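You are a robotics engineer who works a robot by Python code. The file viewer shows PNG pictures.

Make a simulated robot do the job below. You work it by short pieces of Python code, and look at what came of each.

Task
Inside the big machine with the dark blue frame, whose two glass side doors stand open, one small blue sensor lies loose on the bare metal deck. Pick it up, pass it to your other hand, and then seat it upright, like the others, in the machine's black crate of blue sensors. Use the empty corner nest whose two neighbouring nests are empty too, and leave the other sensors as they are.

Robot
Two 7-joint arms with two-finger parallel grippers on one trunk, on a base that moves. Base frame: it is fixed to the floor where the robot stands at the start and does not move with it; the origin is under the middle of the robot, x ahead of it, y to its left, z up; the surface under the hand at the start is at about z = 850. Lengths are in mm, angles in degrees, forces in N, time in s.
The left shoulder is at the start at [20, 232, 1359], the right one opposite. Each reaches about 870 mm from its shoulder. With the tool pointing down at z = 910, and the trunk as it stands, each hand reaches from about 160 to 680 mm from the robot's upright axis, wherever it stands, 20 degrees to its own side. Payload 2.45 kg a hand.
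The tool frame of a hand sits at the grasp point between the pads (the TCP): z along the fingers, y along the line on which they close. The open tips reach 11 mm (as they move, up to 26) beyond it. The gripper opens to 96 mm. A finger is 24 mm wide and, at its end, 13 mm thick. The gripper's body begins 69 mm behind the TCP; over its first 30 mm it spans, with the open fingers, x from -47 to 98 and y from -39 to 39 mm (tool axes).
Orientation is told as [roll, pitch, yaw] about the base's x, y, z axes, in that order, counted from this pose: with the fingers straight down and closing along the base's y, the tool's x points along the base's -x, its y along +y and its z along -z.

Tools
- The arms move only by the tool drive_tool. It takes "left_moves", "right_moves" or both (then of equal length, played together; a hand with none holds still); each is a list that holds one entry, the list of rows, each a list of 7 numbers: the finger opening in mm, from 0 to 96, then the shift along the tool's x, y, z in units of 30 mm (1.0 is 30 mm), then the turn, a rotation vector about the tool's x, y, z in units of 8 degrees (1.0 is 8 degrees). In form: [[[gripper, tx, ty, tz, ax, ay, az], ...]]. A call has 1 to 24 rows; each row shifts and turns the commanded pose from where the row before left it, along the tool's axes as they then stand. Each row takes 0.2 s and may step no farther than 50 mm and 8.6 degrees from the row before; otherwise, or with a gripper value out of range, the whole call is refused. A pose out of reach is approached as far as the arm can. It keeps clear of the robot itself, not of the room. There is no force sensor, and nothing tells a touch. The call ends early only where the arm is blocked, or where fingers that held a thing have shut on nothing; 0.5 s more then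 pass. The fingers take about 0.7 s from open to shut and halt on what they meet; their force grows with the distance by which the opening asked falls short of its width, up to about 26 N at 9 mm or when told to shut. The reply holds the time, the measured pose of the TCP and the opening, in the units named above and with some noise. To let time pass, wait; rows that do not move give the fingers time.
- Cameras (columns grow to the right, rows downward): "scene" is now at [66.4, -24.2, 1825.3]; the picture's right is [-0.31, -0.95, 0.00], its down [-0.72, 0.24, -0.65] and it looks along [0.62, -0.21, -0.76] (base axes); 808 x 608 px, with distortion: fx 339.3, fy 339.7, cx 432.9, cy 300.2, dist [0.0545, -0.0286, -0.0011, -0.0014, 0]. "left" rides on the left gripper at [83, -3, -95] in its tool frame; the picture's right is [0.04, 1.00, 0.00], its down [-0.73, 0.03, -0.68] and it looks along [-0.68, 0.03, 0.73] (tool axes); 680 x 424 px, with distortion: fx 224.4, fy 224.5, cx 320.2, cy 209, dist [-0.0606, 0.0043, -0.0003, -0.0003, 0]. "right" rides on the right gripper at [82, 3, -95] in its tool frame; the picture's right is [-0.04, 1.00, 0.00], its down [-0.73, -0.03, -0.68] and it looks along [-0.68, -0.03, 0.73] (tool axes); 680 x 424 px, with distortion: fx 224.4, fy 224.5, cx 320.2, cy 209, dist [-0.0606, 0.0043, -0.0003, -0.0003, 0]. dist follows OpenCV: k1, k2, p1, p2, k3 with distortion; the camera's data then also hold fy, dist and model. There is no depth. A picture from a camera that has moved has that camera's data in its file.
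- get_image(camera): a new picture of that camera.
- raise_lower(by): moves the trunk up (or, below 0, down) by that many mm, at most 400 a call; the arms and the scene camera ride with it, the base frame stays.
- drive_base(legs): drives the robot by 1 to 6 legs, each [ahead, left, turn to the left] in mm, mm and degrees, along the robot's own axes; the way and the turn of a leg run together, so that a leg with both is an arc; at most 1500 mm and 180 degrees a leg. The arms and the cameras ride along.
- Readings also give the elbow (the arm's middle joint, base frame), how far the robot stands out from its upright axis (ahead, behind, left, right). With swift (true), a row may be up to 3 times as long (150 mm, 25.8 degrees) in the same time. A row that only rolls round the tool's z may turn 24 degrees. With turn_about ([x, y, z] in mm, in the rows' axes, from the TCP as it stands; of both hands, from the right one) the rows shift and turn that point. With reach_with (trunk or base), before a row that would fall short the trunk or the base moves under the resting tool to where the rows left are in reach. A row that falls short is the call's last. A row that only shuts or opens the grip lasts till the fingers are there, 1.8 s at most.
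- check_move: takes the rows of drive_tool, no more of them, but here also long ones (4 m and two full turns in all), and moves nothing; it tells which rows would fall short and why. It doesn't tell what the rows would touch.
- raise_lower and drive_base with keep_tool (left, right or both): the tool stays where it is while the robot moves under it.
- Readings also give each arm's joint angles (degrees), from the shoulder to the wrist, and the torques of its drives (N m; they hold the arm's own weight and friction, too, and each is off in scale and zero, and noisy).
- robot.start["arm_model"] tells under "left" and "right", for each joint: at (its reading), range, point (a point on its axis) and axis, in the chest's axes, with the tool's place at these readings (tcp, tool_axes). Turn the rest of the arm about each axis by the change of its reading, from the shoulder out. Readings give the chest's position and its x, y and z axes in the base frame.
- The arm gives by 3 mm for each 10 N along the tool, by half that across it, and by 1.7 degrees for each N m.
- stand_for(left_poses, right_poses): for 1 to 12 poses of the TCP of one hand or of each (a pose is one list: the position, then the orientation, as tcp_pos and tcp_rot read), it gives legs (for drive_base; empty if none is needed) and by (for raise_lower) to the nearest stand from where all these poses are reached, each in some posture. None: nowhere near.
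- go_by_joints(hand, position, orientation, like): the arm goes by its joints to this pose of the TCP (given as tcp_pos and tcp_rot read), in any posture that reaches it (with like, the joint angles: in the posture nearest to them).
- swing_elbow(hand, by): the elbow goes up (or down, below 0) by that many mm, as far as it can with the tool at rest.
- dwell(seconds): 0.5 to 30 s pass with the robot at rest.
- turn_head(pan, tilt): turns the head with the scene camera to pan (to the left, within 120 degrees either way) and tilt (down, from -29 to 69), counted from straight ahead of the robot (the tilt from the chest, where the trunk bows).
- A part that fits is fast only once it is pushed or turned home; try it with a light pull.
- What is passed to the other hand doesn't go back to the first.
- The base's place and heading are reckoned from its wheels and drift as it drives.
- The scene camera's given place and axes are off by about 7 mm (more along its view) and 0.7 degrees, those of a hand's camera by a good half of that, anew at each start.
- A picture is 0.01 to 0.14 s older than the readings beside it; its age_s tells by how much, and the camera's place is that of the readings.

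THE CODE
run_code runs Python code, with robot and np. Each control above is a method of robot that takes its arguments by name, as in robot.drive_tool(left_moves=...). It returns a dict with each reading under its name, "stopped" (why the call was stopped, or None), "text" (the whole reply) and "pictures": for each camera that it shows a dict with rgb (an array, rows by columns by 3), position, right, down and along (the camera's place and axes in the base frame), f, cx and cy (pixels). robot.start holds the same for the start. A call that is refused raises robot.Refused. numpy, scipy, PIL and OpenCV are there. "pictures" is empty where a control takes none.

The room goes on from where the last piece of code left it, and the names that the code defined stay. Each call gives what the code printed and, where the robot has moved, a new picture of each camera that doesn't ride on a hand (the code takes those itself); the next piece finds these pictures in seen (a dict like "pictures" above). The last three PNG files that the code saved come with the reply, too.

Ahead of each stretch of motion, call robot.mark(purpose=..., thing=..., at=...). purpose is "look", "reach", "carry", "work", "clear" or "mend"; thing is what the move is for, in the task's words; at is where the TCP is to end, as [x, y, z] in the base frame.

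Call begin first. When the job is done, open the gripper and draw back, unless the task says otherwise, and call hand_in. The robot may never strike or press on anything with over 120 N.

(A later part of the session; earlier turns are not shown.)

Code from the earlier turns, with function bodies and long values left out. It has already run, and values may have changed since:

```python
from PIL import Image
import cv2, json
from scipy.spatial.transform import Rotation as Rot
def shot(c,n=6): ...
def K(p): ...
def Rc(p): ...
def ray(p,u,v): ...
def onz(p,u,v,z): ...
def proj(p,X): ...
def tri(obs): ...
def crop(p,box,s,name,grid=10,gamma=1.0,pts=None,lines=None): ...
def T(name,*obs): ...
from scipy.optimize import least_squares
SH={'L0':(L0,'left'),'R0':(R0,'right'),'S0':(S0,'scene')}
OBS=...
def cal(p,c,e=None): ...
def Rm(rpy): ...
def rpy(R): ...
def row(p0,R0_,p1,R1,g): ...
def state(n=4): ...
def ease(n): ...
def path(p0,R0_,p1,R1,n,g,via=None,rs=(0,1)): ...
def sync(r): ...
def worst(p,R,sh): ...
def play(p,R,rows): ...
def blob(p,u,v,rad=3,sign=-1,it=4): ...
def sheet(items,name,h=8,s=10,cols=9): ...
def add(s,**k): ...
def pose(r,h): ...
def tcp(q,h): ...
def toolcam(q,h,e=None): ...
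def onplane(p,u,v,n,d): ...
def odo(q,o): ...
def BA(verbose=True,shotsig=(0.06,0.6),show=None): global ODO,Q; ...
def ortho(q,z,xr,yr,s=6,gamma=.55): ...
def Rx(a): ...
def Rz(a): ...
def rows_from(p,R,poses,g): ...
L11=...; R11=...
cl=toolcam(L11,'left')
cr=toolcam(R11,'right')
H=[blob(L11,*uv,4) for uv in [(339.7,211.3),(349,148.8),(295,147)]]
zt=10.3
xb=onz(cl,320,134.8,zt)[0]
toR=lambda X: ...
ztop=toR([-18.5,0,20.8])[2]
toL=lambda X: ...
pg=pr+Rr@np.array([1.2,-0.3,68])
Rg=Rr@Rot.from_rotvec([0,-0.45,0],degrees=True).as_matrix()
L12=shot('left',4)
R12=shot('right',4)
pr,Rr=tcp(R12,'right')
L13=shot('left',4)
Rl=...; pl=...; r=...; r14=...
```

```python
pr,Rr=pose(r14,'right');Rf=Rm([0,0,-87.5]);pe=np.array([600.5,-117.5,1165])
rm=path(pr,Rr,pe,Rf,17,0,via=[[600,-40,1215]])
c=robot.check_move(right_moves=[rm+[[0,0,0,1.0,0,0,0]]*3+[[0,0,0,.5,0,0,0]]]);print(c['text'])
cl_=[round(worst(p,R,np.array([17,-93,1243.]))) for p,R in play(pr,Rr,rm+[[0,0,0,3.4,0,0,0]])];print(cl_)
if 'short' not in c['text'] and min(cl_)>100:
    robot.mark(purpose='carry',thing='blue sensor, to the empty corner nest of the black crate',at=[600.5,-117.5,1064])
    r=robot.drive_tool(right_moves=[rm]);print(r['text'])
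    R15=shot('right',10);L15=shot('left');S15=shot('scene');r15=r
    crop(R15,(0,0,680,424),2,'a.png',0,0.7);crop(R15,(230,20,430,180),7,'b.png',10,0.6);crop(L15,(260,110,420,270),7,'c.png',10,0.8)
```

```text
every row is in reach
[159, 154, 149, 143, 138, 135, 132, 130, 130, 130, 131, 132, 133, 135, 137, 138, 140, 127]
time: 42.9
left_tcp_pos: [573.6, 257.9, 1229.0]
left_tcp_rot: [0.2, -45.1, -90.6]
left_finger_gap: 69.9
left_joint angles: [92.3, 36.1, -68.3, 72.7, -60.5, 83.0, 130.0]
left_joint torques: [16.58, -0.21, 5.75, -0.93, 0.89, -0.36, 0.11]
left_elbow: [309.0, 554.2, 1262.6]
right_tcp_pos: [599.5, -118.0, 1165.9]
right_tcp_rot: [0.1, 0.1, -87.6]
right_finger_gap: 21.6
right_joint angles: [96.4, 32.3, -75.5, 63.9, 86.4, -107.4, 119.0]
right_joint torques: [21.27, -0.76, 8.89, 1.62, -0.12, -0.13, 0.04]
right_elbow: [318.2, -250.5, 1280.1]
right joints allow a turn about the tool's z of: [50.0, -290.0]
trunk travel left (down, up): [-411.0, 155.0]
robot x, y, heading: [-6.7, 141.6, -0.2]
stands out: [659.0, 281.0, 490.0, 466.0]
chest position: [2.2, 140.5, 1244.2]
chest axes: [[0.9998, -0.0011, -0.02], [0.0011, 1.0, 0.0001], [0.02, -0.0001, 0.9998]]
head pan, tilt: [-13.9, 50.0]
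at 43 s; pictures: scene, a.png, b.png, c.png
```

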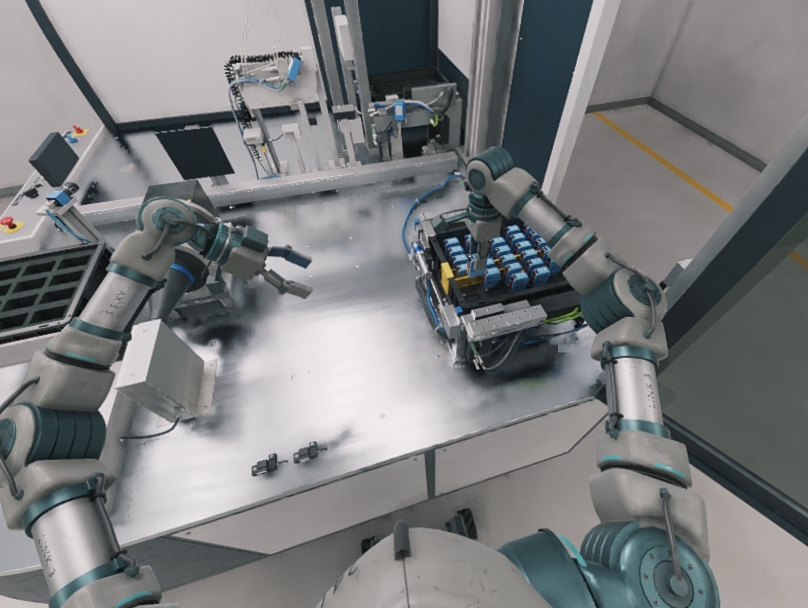

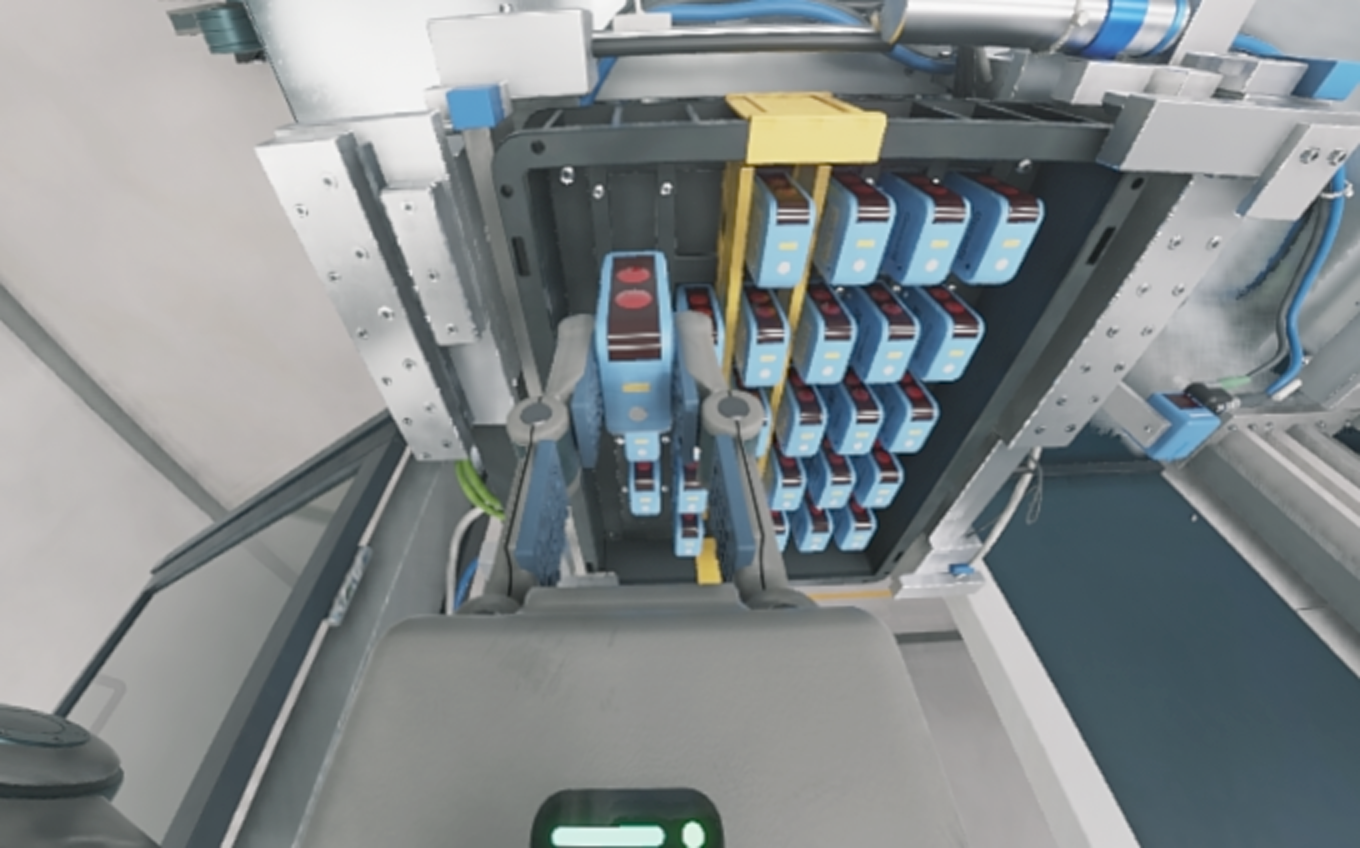

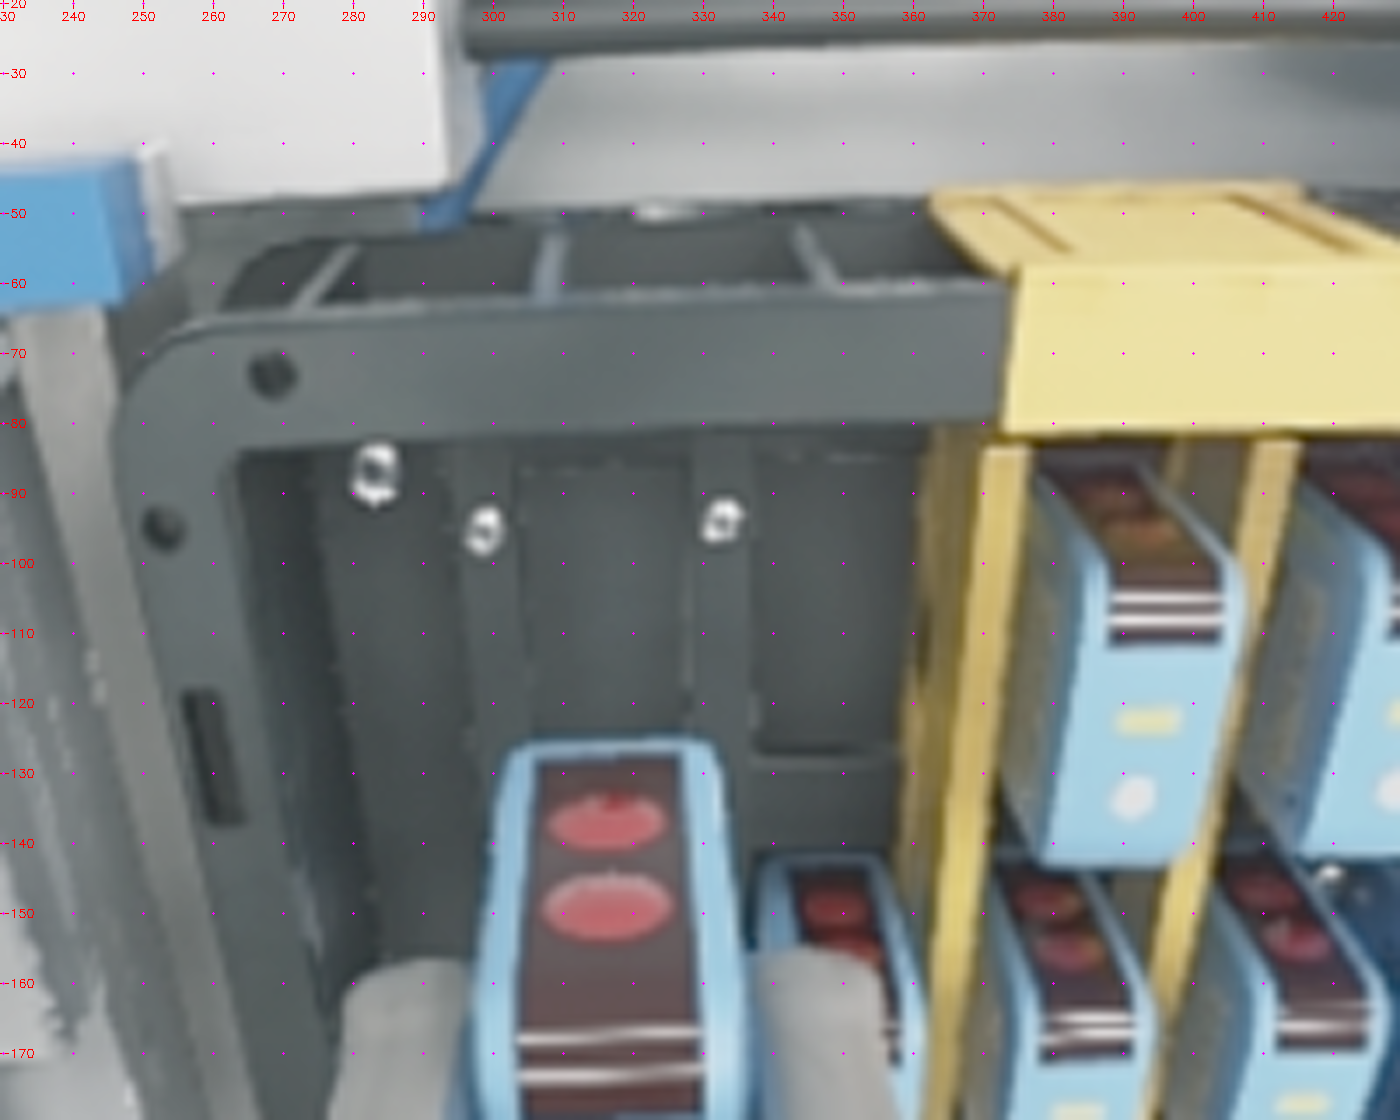

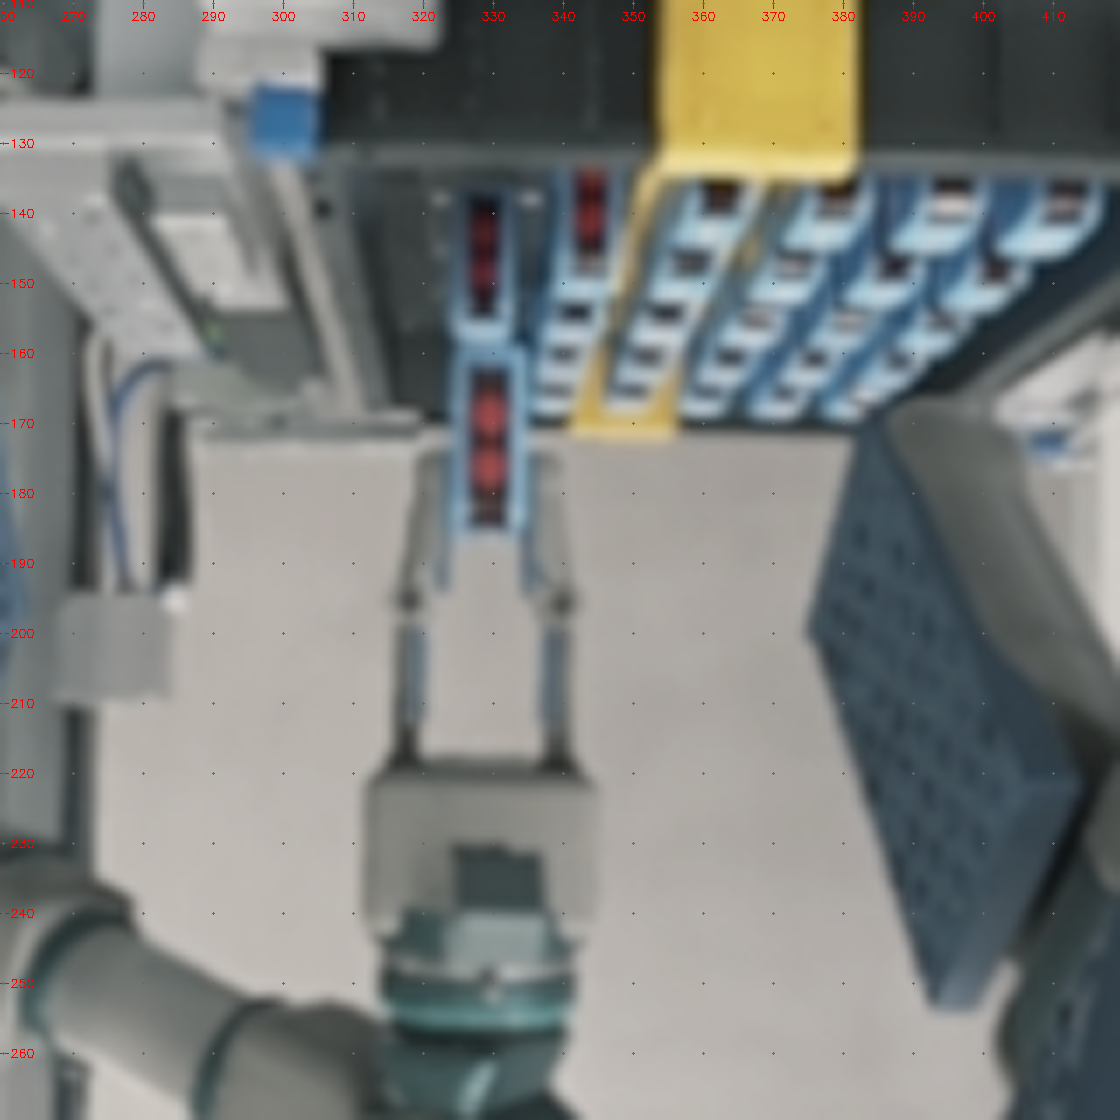

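```python
SH['R15']=(R15,'right')
def cen(p,u,v,rad,fn,thr=0.5):
    a=p['rgb'].astype(float);g=fn(a);x0,y0=int(round(u))-rad,int(round(v))-rad
    w=g[y0:y0+2*rad+1,x0:x0+2*rad+1];lo=np.median(w);w=np.clip((w-lo)/(w.max()-lo)-0.25,0,thr)
    Y,X=np.mgrid[0:2*rad+1,0:2*rad+1];return (x0+(w*X).sum()/w.sum(),y0+(w*Y).sum()/w.sum())
yel=lambda a:(a[...,0]+a[...,1])/2-a[...,2]
bri=lambda a:a.mean(2)
add('R15',pinB=cen(R15,332.8,94,7,bri),rimhole2=(268.5,73),rimhole1=(252.8,95),rimslot=(260,128),c1r3=(393.6,122.4),c1r6=cen(R15,504,123,5,yel),rimslotfar=(550.5,122.3),y1=(372.5,81.5))
PT=BA(show=['pinA','pinB','c1r3','c1r6','c2r2','rimslot','rimhole1','rimhole2','rimslotfar'])
cr=toolcam(R15,'right');q=Q['R15'];Rt=Rc(q)@Rc(cr).T;pt=q['position']-Rt@cr['position'];print('tool',pt,rpy(Rt))
for nm,uv in dict(s1=cen(R15,298.7,95.3,7,bri),s2=OBS['pinB']['R15'],big=cen(R15,283.2,87.2,8,bri)).items(): print(nm,np.round(uv,2),onz(q,*uv,PT['pinB'][2]))
for uv in [(393.6,122.4),(432,121.5),(468.5,122),(504,123),(384.5,175.5),(416,174),(446.5,172.5),(477,172.7),(404,214),(431,213),(457,212),(321,219.5),(323,247.5)]:
    c_=cen(R15,*uv,4,yel);print(np.round(c_,1),onz(q,*c_,PT['c1r3'][2]))
def ortho2(q,z,xr,yr,s=8,lo=25,hi=50):
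    xs=np.arange(xr[1],xr[0],-1/s);ys=np.arange(yr[1],yr[0],-1/s)
    Y,X=np.meshgrid(ys,xs);uv=proj(q,np.c_[X.ravel(),Y.ravel(),np.full(X.size,z)]).astype(np.float32).reshape(*X.shape,2)
    a=cv2.remap(q['rgb'].astype(np.float32),uv[...,0],uv[...,1],cv2.INTER_CUBIC)
    a=np.ascontiguousarray((255*np.clip((a-lo)/(hi-lo),0,1)).astype(np.uint8))
    for x in range(-(-xr[0]//10)*10,xr[1],10):
        cv2.putText(a,str(x),(0,int((xr[1]-x)*s)+4),0,.4,(255,0,0),1)
        for y in range(-(-yr[0]//10)*10,yr[1],10): cv2.circle(a,(int((yr[1]-y)*s),int((xr[1]-x)*s)),2,(255,0,255),-1)
    for y in range(-(-yr[0]//10)*10,yr[1],10): cv2.putText(a,str(y),(int((yr[1]-y)*s)-12,10),0,.4,(255,0,0),1)
    return a
zs=(Rt.T@(PT['pinB']-pt))[2];print('screw z in tool',zs)
Image.fromarray(ortho2(cr,zs+0.7,(-50,35),(-35,65),12,15,60)).save('a.png')
for uv in [(305.5,128),(327.3,127),(316.5,126)]: print(onz(cr,*uv,57.3))
```

```text
cost 74.11706759436527 436 deck 848.3471354630424 0.9704453387994169 odo [-1.17, -0.01, 0.06] tips [11.9 10.3 19.9  9.9 23.5]
{'left': [0.11, -0.11, 0.17, 0.42, -1.19, 7.02], 'right': [-0.33, 0.42, 0.07, 0.59, 2.45, -4.74], 'scene': [-0.46, 0.02, 0.17, 0.36, 5.41, 7.11]}
rimhole1 [ 543.2  -91.2 1058.9] [0.6 0.5 0.9] 0.4
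rimhole2 [ 559.1  -74.1 1058.8] [0.6 0.5 0.9] 0.2
rimslot [ 544.5 -121.2 1058.7] [0.6 0.6 0.9] 0.3
rimslotfar [ 830.2 -108.9 1058.6] [1.4 0.7 1.2] 1.0
c1r3 [ 669.7 -113.  1063.2] [0.8 0.7 1.2] 1.6
c2r2 [ 637.7 -177.9 1063.2] [0.9 0.9 1.1] 1.0
c1r6 [ 774.9 -107.6 1065.1] [1.3 0.7 1.3] 0.9
pinB [ 615.1 -102.5 1013.8] [0.7 0.6 1.4] 0.5
pinA [ 618.4 -164.3 1013.2] [2.1 1.  2.7] 0.3
tool [ 599.4 -117.2 1165.9] [  0.1   0.2 -87.6]
s1 [298.9  95.2] [ 579.5 -104.2 1013.8]
s2 [332.7  93.8] [ 615.1 -102.6 1013.8]
big [283.3  87.4] [ 563.9  -96.5 1013.8]
[393.6 122.6] [ 669.3 -113.3 1063.2]
[432.3 121.3] [ 705.4 -111.2 1063.2]
[469.3 121.5] [ 741.1 -110.2 1063.2]
[505.  121.2] [ 776.7 -108.5 1063.2]
[383.4 178.7] [ 671.9 -176.2 1063.2]
[415.8 177.2] [ 707.8 -173.9 1063.2]
[447.3 171.7] [ 741.1 -166.2 1063.2]
[477.9 176. ] [ 779.4 -171.3 1063.2]
[404.  213.5] [ 709.1 -229.6 1063.2]
[431.6 212.4] [ 744.8 -227.8 1063.2]
[458.  212.3] [ 780.1 -227.7 1063.2]
[320.1 220.2] [ 602.5 -241.6 1063.2]
[322.  247.1] [ 605.6 -298.2 1063.2]
screw z in tool 152.10227748433698
[17.4 -8.  57.3]
[17.5  7.7 57.3]
[18.5 -0.  57.3]
at 43 s; pictures: a.png
```

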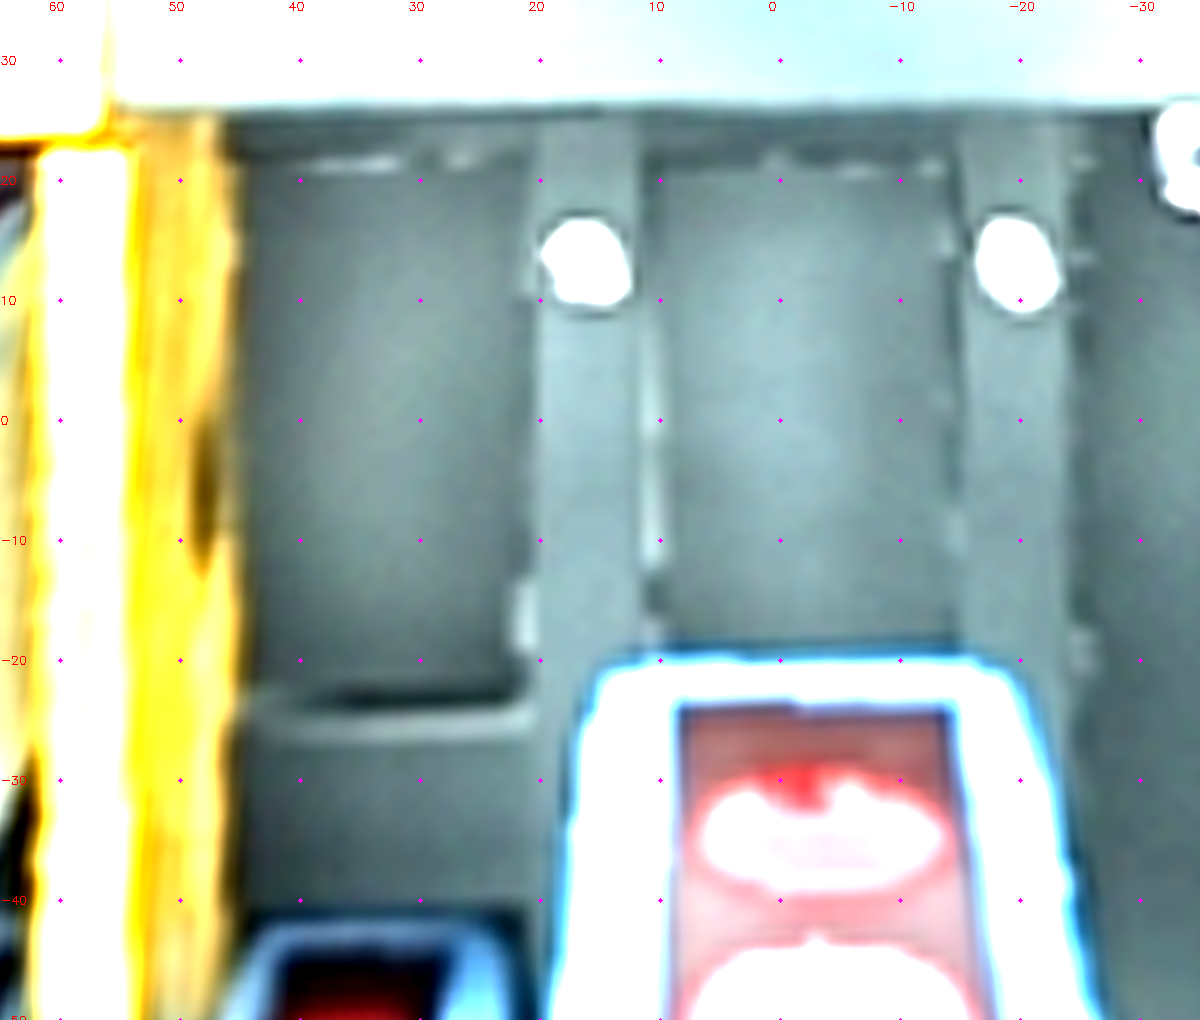

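```python
pe=pt+Rt@np.array([0.3,-1.7,83]);print(pe)
r=robot.drive_tool(right_moves=[path(pt,Rt,pe,Rt,8,0)]);print(r['text'])
R16=shot('right',10);L16=shot('left');S16=shot('scene');r16=r
q=cal(R16,'right')
crop(R16,(220,70,440,240),6,'a.png',10,0.6,pts=proj(q,[PT[n] for n in ['pinB','rimhole1','rimhole2','rimslot','c1r3','c2r2','y1']]))
crop(S16,(440,240,530,320),12,'b.png',10,0.6)
```

```text
[ 597.7 -116.7 1082.9]
time: 44.9
left_tcp_pos: [573.7, 257.8, 1228.9]
left_tcp_rot: [0.2, -45.1, -90.6]
left_finger_gap: 69.9
left_joint angles: [92.3, 36.1, -68.3, 72.7, -60.5, 83.0, 130.0]
left_joint torques: [16.36, 0.03, 5.83, -0.96, 0.88, -0.35, 0.1]
left_elbow: [309.0, 554.2, 1262.6]
right_tcp_pos: [598.8, -117.3, 1082.2]
right_tcp_rot: [0.1, 0.2, -87.6]
right_finger_gap: 21.6
right_joint angles: [88.1, 34.8, -75.9, 68.9, 83.2, -100.5, 120.6]
right_joint torques: [21.12, -0.34, 8.99, 1.38, 0.0, -0.07, 0.03]
right_elbow: [314.6, -264.1, 1239.1]
right joints allow a turn about the tool's z of: [50.0, -290.0]
trunk travel left (down, up): [-411.0, 155.0]
robot x, y, heading: [-6.7, 141.6, -0.2]
stands out: [658.0, 281.0, 490.0, 479.0]
chest position: [2.3, 140.5, 1244.2]
chest axes: [[0.9998, -0.0011, -0.02], [0.0011, 1.0, 0.0001], [0.02, -0.0001, 0.9998]]
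head pan, tilt: [-13.9, 50.0]
at 45 s; pictures: scene, a.png, b.png
```

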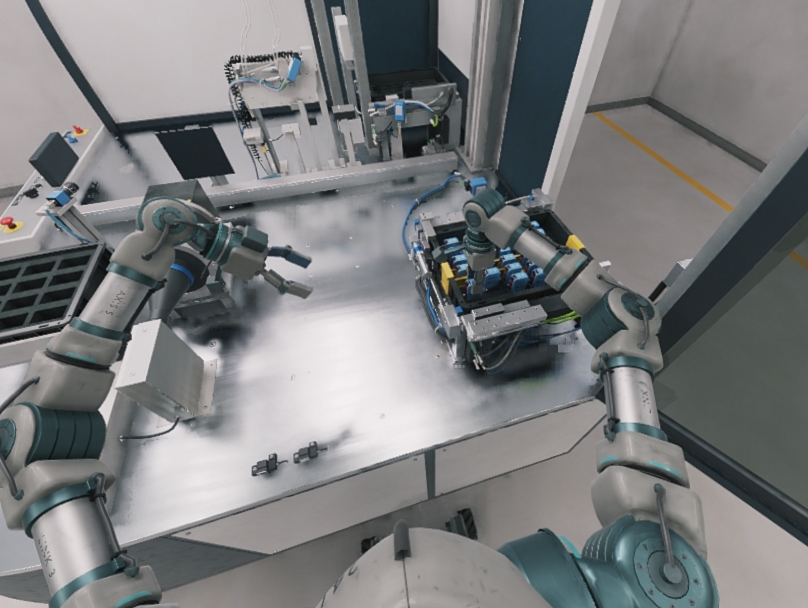

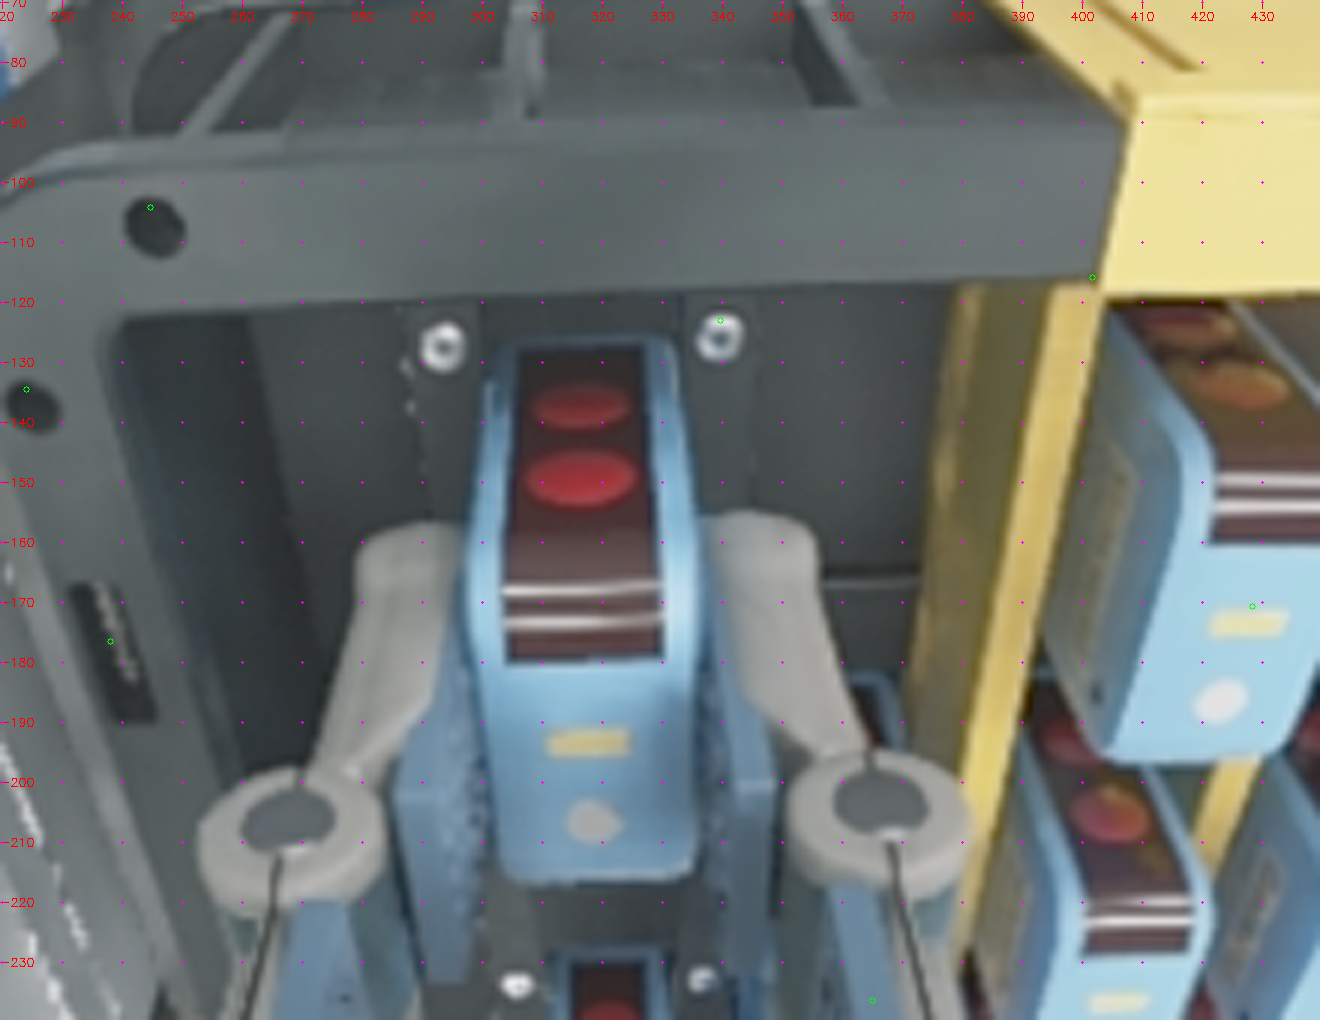

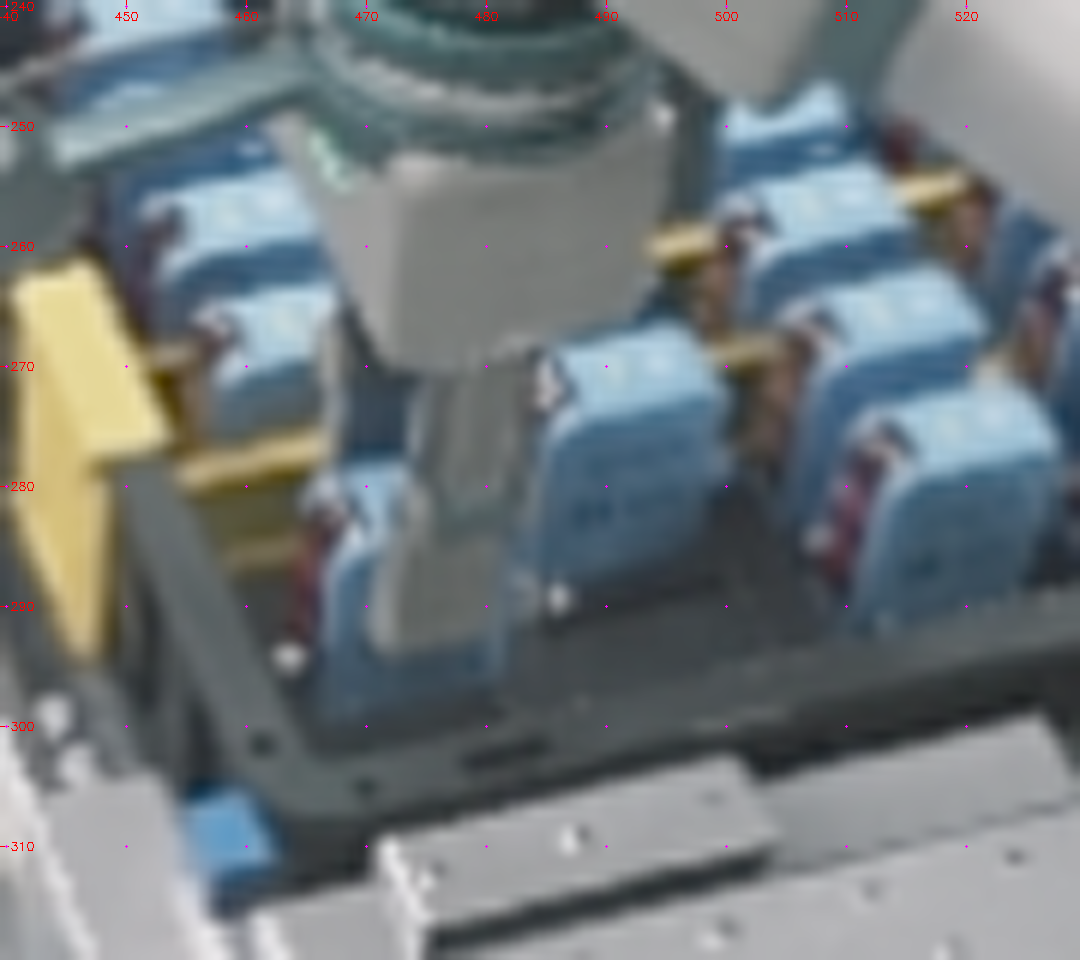

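```python
SH['R16']=(R16,'right')
crop(R16,(380,110,620,270),6,'a.png',10,0.8)
add('R15',s1=(298.9,95.2),c1r4=(432.3,121.3),c1r5=(469.3,121.5),b13=cen(R15,391.5,133.5,6,lambda a:a[...,0]))
add('R16',s1=cen(R16,293.6,127.4,8,bri),pinB=cen(R16,339.5,125.8,8,bri),rimhole2=(245.3,107.4),rimhole1=(225,137.4),c1r3=(427.7,173.5),b13=cen(R16,423,186.5,8,lambda a:a[...,0]),y1=(403,119))
PT=BA(shotsig=(0.1,0.9),show=['s1','pinB','c1r3','b13','rimhole1','rimhole2'])
cr=toolcam(R16,'right');q=Q['R16'];Rt=Rc(q)@Rc(cr).T;pt=q['position']-Rt@cr['position'];print('tool',pt,rpy(Rt),tcp(R16,'right')[0])
for n in ['s1','pinB','c1r3','b13','c1r6','c2r2']: print(n,Rt.T@(PT[n]-pt))
for z in (1.5,2.5,3.5,4.5): print(z,onz(cr,317.7,193.4,z),onz(cr,318.4,206.8,z),onz(cr,303.7,180.4,z),onz(cr,330.2,179.5,z))
zn=(Rt.T@(PT['b13']-pt))[2];print('nb',onz(cr,427.7,173.5,zn),onz(cr,*OBS['b13']['R16'],zn))
zs=(Rt.T@(PT['pinB']-pt))[2]
print('back edge of c1r2',onz(cr,364,165.5,zs+2),onz(cr,364,168,zs+.7))
Image.fromarray(ortho2(cr,zs+0.7,(-50,35),(-35,65),12,10,70)).save('b.png')
```

```text
cost 71.56871750374145 460 deck 847.8489263597303 1.1495236500824664 odo [-1.07, -0.2, 0.07] tips [11.9 10.4 19.9 10.  23.5]
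{'left': [0.12, -0.11, 0.14, 0.41, -1.21, 7.18], 'right': [-0.35, 0.36, 0.03, 0.67, 2.34, -4.55], 'scene': [-0.45, 0.03, 0.13, 0.29, 5.16, 7.11]}
rimhole1 [ 543.5  -91.5 1058.9] [0.6 0.6 0.9] 0.4
rimhole2 [ 559.2  -74.4 1058.9] [0.6 0.6 1. ] 0.3
c1r3 [ 669.4 -113.2 1063.5] [0.8 0.7 1.1] 1.8
pinB [ 615.  -102.7 1014.3] [0.6 0.7 1.3] 0.5
s1 [ 579.2 -104.4 1014.3] [0.7 1.6 4.1] 0.4
b13 [ 669.9 -124.2 1062.9] [1.1 1.2 1.9] 0.0
tool [ 598.1 -117.1 1083.5] [  0.    0.2 -87.6] [ 598.2 -118.4 1084. ]
s1 [ 13.3 -18.4  69.2]
pinB [13.5 17.4 69.2]
c1r3 [ 0.8 71.4 20. ]
b13 [-10.2  71.3  20.6]
c1r6 [  1.7 176.7  18.2]
c2r2 [-62.7  37.   19.9]
1.5 [1.8 0.2 1.5] [-8.7  0.2  1.5] [11.3 -7.1  1.5] [11.3  7.5  1.5]
2.5 [1.  0.2 2.5] [-9.6  0.2  2.5] [10.6 -7.2  2.5] [10.6  7.5  2.5]
3.5 [0.2 0.1 3.5] [-10.6   0.1   3.5] [ 9.9 -7.3  3.5] [9.9 7.6 3.5]
4.5 [-0.6  0.1  4.5] [-11.5   0.1   4.5] [ 9.2 -7.4  4.5] [9.2 7.6 4.5]
nb [ 0.3 71.5 20.6] [-10.2  71.3  20.6]
back edge of c1r2 [-24.6  39.9  71.2] [-26.3  39.9  69.9]
at 45 s; pictures: a.png, b.png
```

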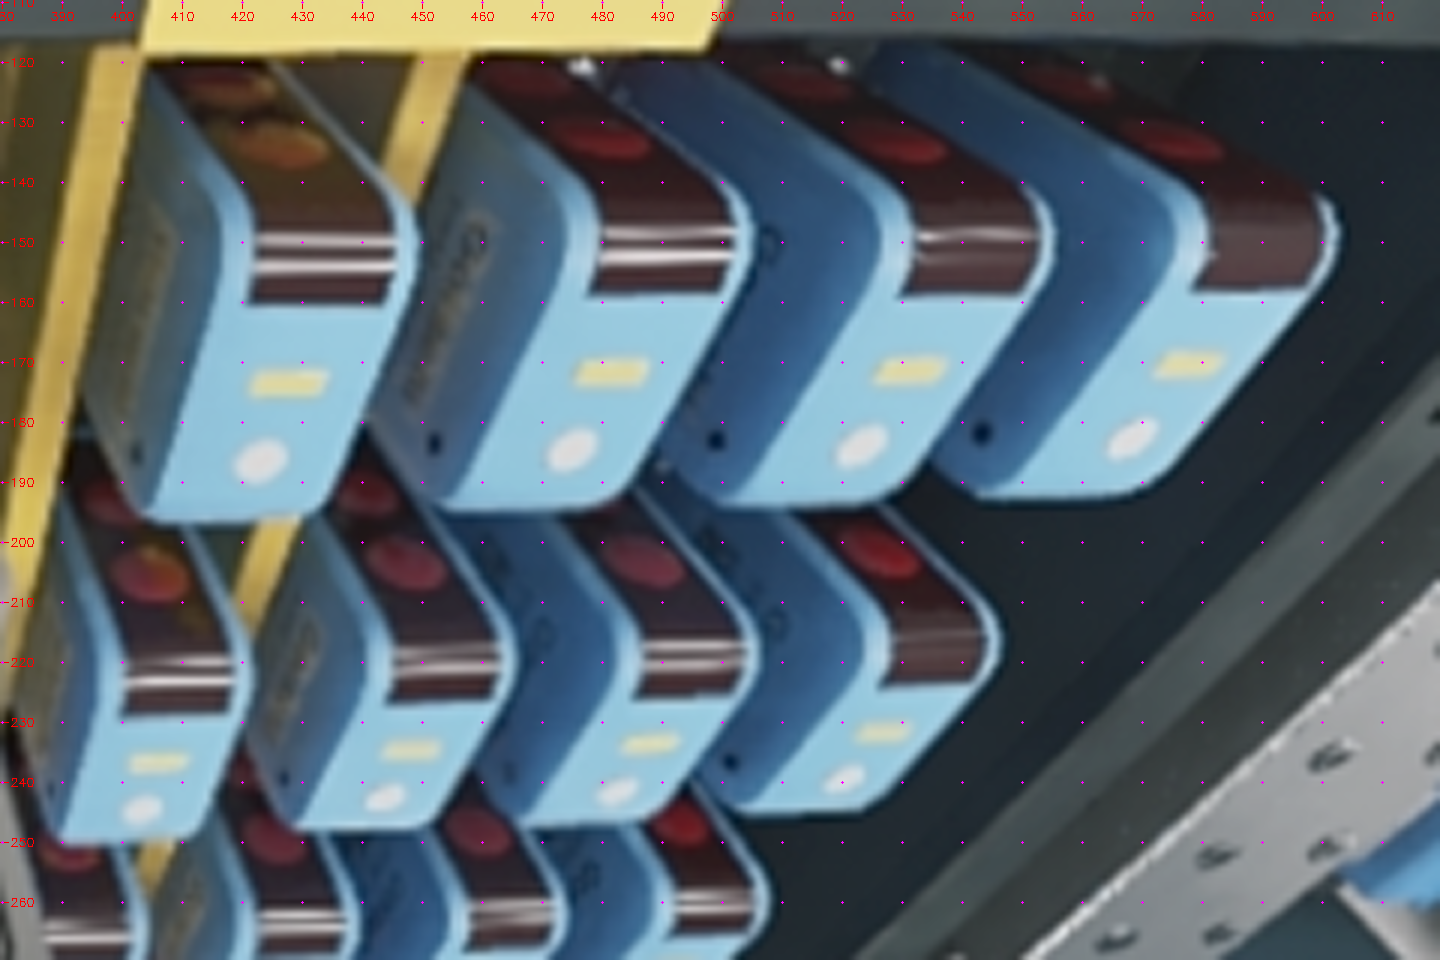

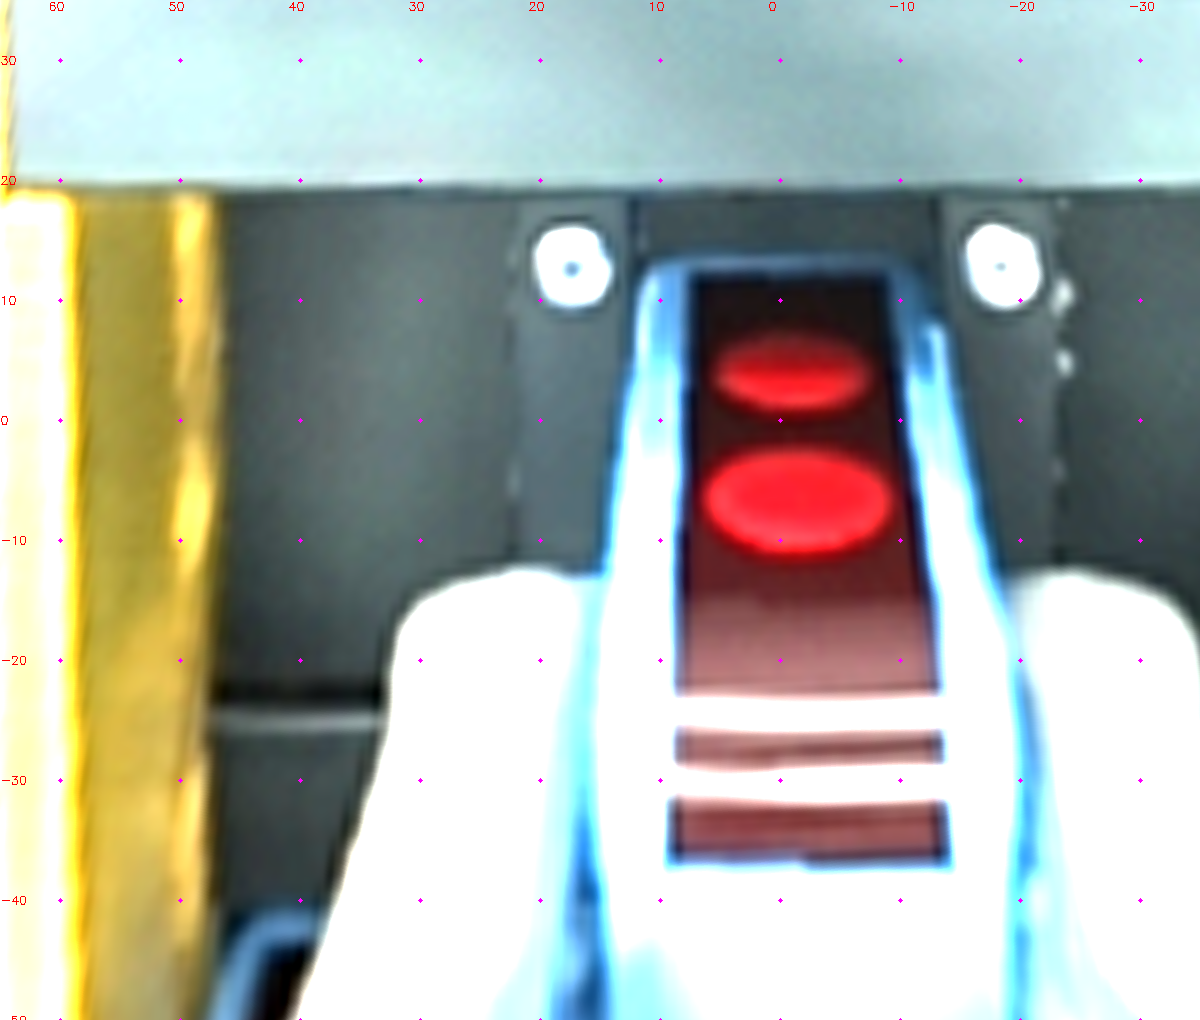

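```python
pe=pt+Rt@np.array([0.1,-0.4,19.5])
robot.mark(purpose='carry',thing='blue sensor, into the corner nest',at=pe.tolist())
r=robot.drive_tool(right_moves=[path(pt,Rt,pe,Rt,6,0)]);print(r['text'])
R17=shot('right',8);L17=shot('left');S17=shot('scene');r17=r
crop(R17,(240,110,620,280),4,'a.png',10,0.7)
crop(L17,(295,120,425,180),10,'b.png',10,0.7)
```

```text
time: 46.5
left_tcp_pos: [573.1, 257.9, 1229.0]
left_tcp_rot: [0.2, -45.0, -90.7]
left_finger_gap: 69.9
left_joint angles: [93.1, 36.3, -70.0, 72.7, -59.3, 82.2, 129.5]
left_joint torques: [16.14, -0.15, 5.79, -1.44, 0.88, -0.35, 0.11]
left_elbow: [310.4, 550.2, 1266.8]
right_tcp_pos: [597.2, -118.5, 1066.6]
right_tcp_rot: [0.2, 0.1, -87.5]
right_finger_gap: 21.6
right_joint angles: [87.7, 35.5, -78.6, 69.8, 84.2, -97.6, 121.1]
right_joint torques: [18.69, -0.58, 8.17, 1.18, 0.23, -0.24, -0.14]
right_elbow: [312.2, -266.2, 1234.3]
right joints allow a turn about the tool's z of: [50.0, -290.0]
trunk travel left (down, up): [-411.0, 155.0]
robot x, y, heading: [-6.7, 141.6, -0.2]
stands out: [656.0, 281.0, 490.0, 481.0]
chest position: [1.4, 141.0, 1244.2]
chest axes: [[0.9998, -0.0011, -0.0193], [0.0011, 1.0, 0.0], [0.0193, -0.0001, 0.9998]]
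head pan, tilt: [-13.9, 50.0]
at 46 s; pictures: scene, a.png, b.png
```

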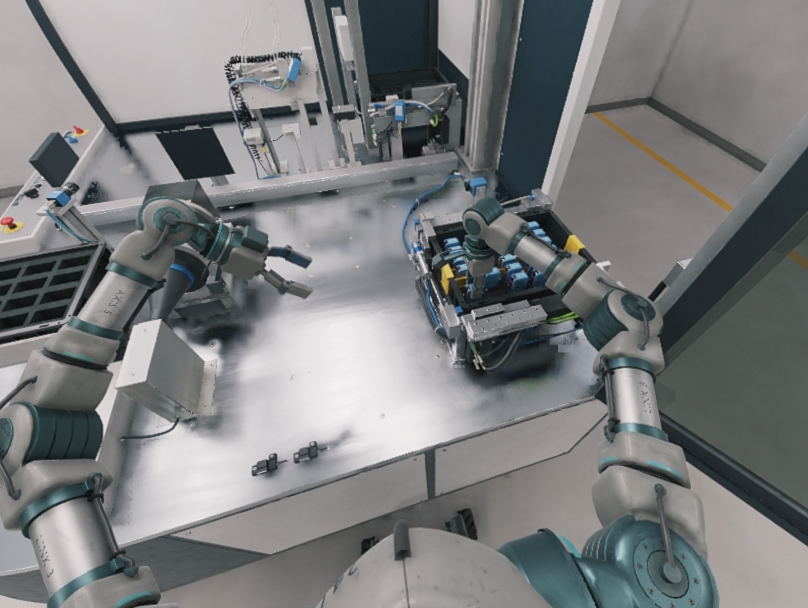

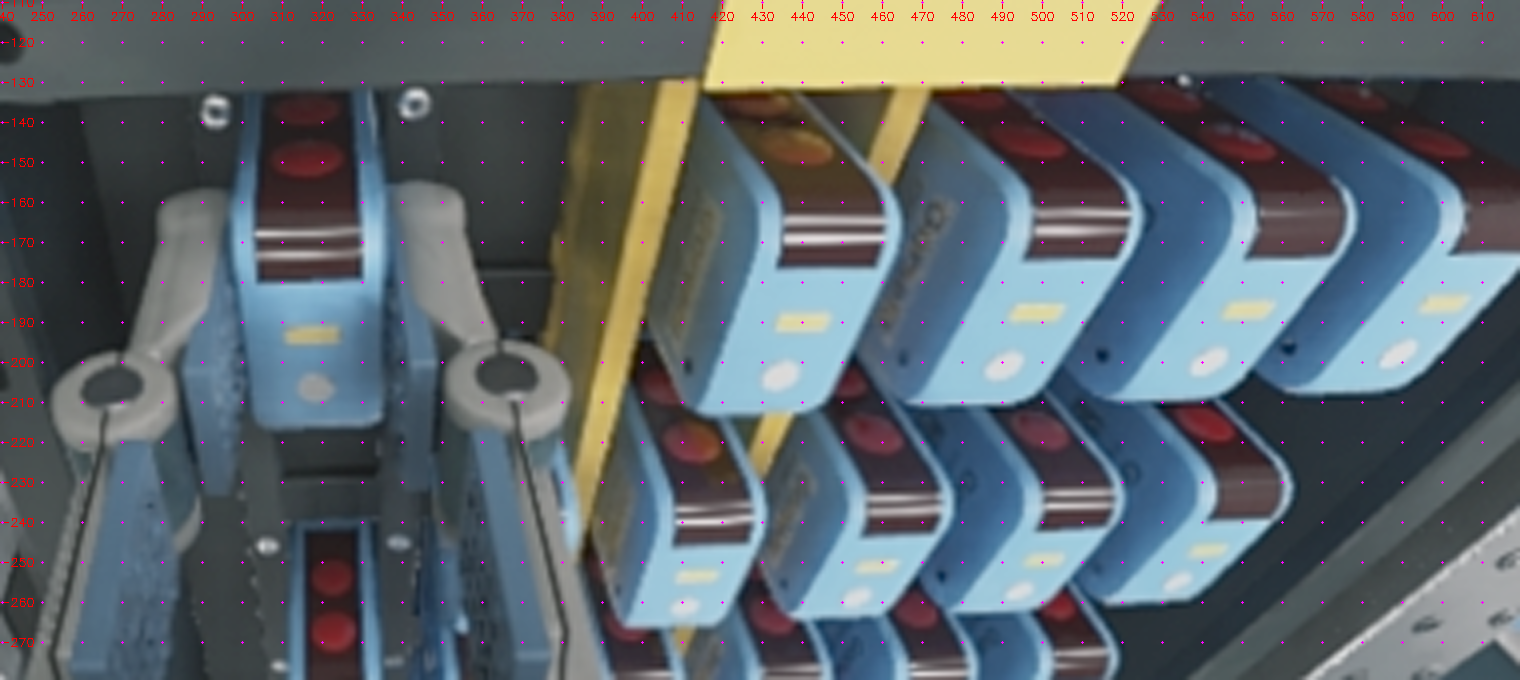

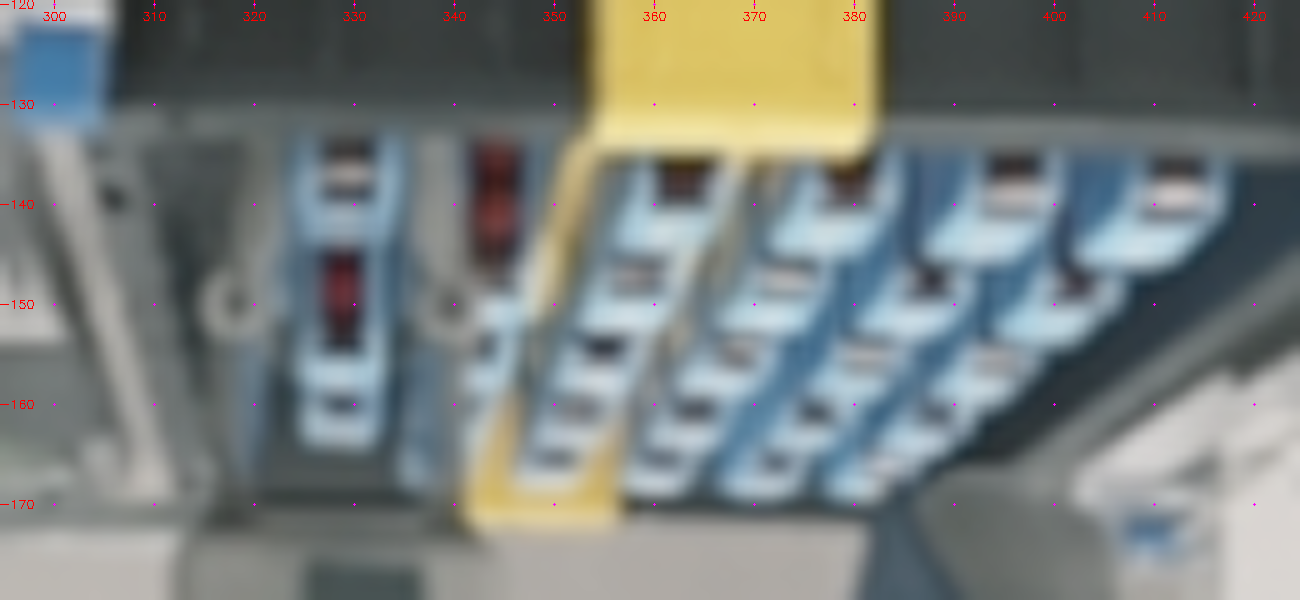

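```python
red=lambda a:a[...,0]
for uv in [(318.4,206.8),(434.5,203.3),(490,200.5),(541.5,199.5),(589,197.8)]:
    c_=cen(R17,*uv,7,red);print(np.round(c_,1),onz(cr,*c_,3.0))
s1=cen(R17,293.3,137.5,7,bri);s2=cen(R17,343.3,135.3,7,bri)
for z in (50,52,54): a,b=onz(cr,*s1,z),onz(cr,*s2,z);print(z,a,b,np.linalg.norm(a-b).round(2))
print(np.linalg.norm(PT['s1']-PT['pinB']))
ob={'s1':s1,'pinB':s2,'b13':cen(R17,434.5,203.3,7,red),'c1r3':(440,190),'c1r6':(600.5,185.2),'y1':(415.3,132)}
f=lambda t:np.concatenate([proj(cr,Rot.from_rotvec(t[3:],degrees=True).apply(Rt.T@(PT[n]-pt))-t[:3])[0]-uv for n,uv in ob.items()]+[t[3:]*3])
s=least_squares(f,np.array([0,0,17,0,0,0.]));print('hand moved',s.x,np.abs(s.fun).max())
```

```text
[318.2 206.6] [-9.9 -0.   3. ]
[434.8 203.5] [-10.2  72.8   3. ]
[490.7 201.1] [ -9.4 108.9   3. ]
[541.8 200. ] [ -9.8 144.6   3. ]
[589.3 198.1] [ -9.3 179.8   3. ]
50 [ 14.  -16.8  50. ] [14.5 18.4 50. ] 35.19
52 [ 13.  -17.1  52. ] [13.6 18.6 52. ] 35.66
54 [ 12.1 -17.3  54. ] [12.7 18.8 54. ] 36.14
35.76001704762817
hand moved [ 0.3 -1.7 17.   0.3  0.  -0.1] 0.807756944650805
at 46 s; pictures: none, as the robot has not moved
```

```python
pr,Rr=pose(r17,'right');pe=pr+[0,0,140]
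rm=[[36,0,0,0,0,0,0]]+path(pr,Rr,pe,Rr,8,[36,36,36,36,60,60,60,60])
print(robot.check_move(right_moves=[rm])['text'],[round(worst(p,R,np.array([17,-93,1243.]))) for p,R in play(pr,Rr,rm)])
robot.mark(purpose='clear',thing='blue sensor seated in the corner nest',at=pe.tolist())
r=robot.drive_tool(right_moves=[rm]);print(r['text'])
R18=shot('right',8);L18=shot('left');S18=shot('scene');r18=r
crop(R18,(230,60,560,290),4,'a.png',0,0.7)
crop(L18,(295,120,425,180),10,'b.png',10,0.7)
crop(S18,(420,200,600,330),7,'c.png',0,0.7)
```

```text
every row is in reach [123, 124, 125, 127, 130, 134, 139, 143, 146]
time: 49.0
left_tcp_pos: [573.5, 258.0, 1228.8]
left_tcp_rot: [0.2, -45.1, -90.6]
left_finger_gap: 69.9
left_joint angles: [93.4, 36.3, -69.9, 72.6, -59.3, 82.4, 129.7]
left_joint torques: [16.5, -0.73, 5.84, -1.54, 0.94, -0.28, 0.13]
left_elbow: [310.8, 552.2, 1265.7]
right_tcp_pos: [598.5, -117.7, 1202.4]
right_tcp_rot: [0.1, 0.2, -87.5]
right_finger_gap: 60.3
right_joint angles: [103.3, 31.5, -81.5, 61.0, 92.2, -107.8, 118.1]
right_joint torques: [21.23, -1.38, 8.31, 0.32, -0.07, -0.11, 0.0]
right_elbow: [315.7, -246.0, 1314.8]
right joints allow a turn about the tool's z of: [50.0, -290.0]
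trunk travel left (down, up): [-411.0, 155.0]
robot x, y, heading: [-6.7, 141.7, -0.2]
stands out: [656.0, 281.0, 490.0, 457.0]
chest position: [2.5, 140.5, 1241.7]
chest axes: [[0.9998, -0.0011, -0.0203], [0.0011, 1.0, 0.0], [0.0203, 0.0, 0.9998]]
head pan, tilt: [-13.9, 50.0]
at 49 s; pictures: scene, a.png, b.png, c.png
```

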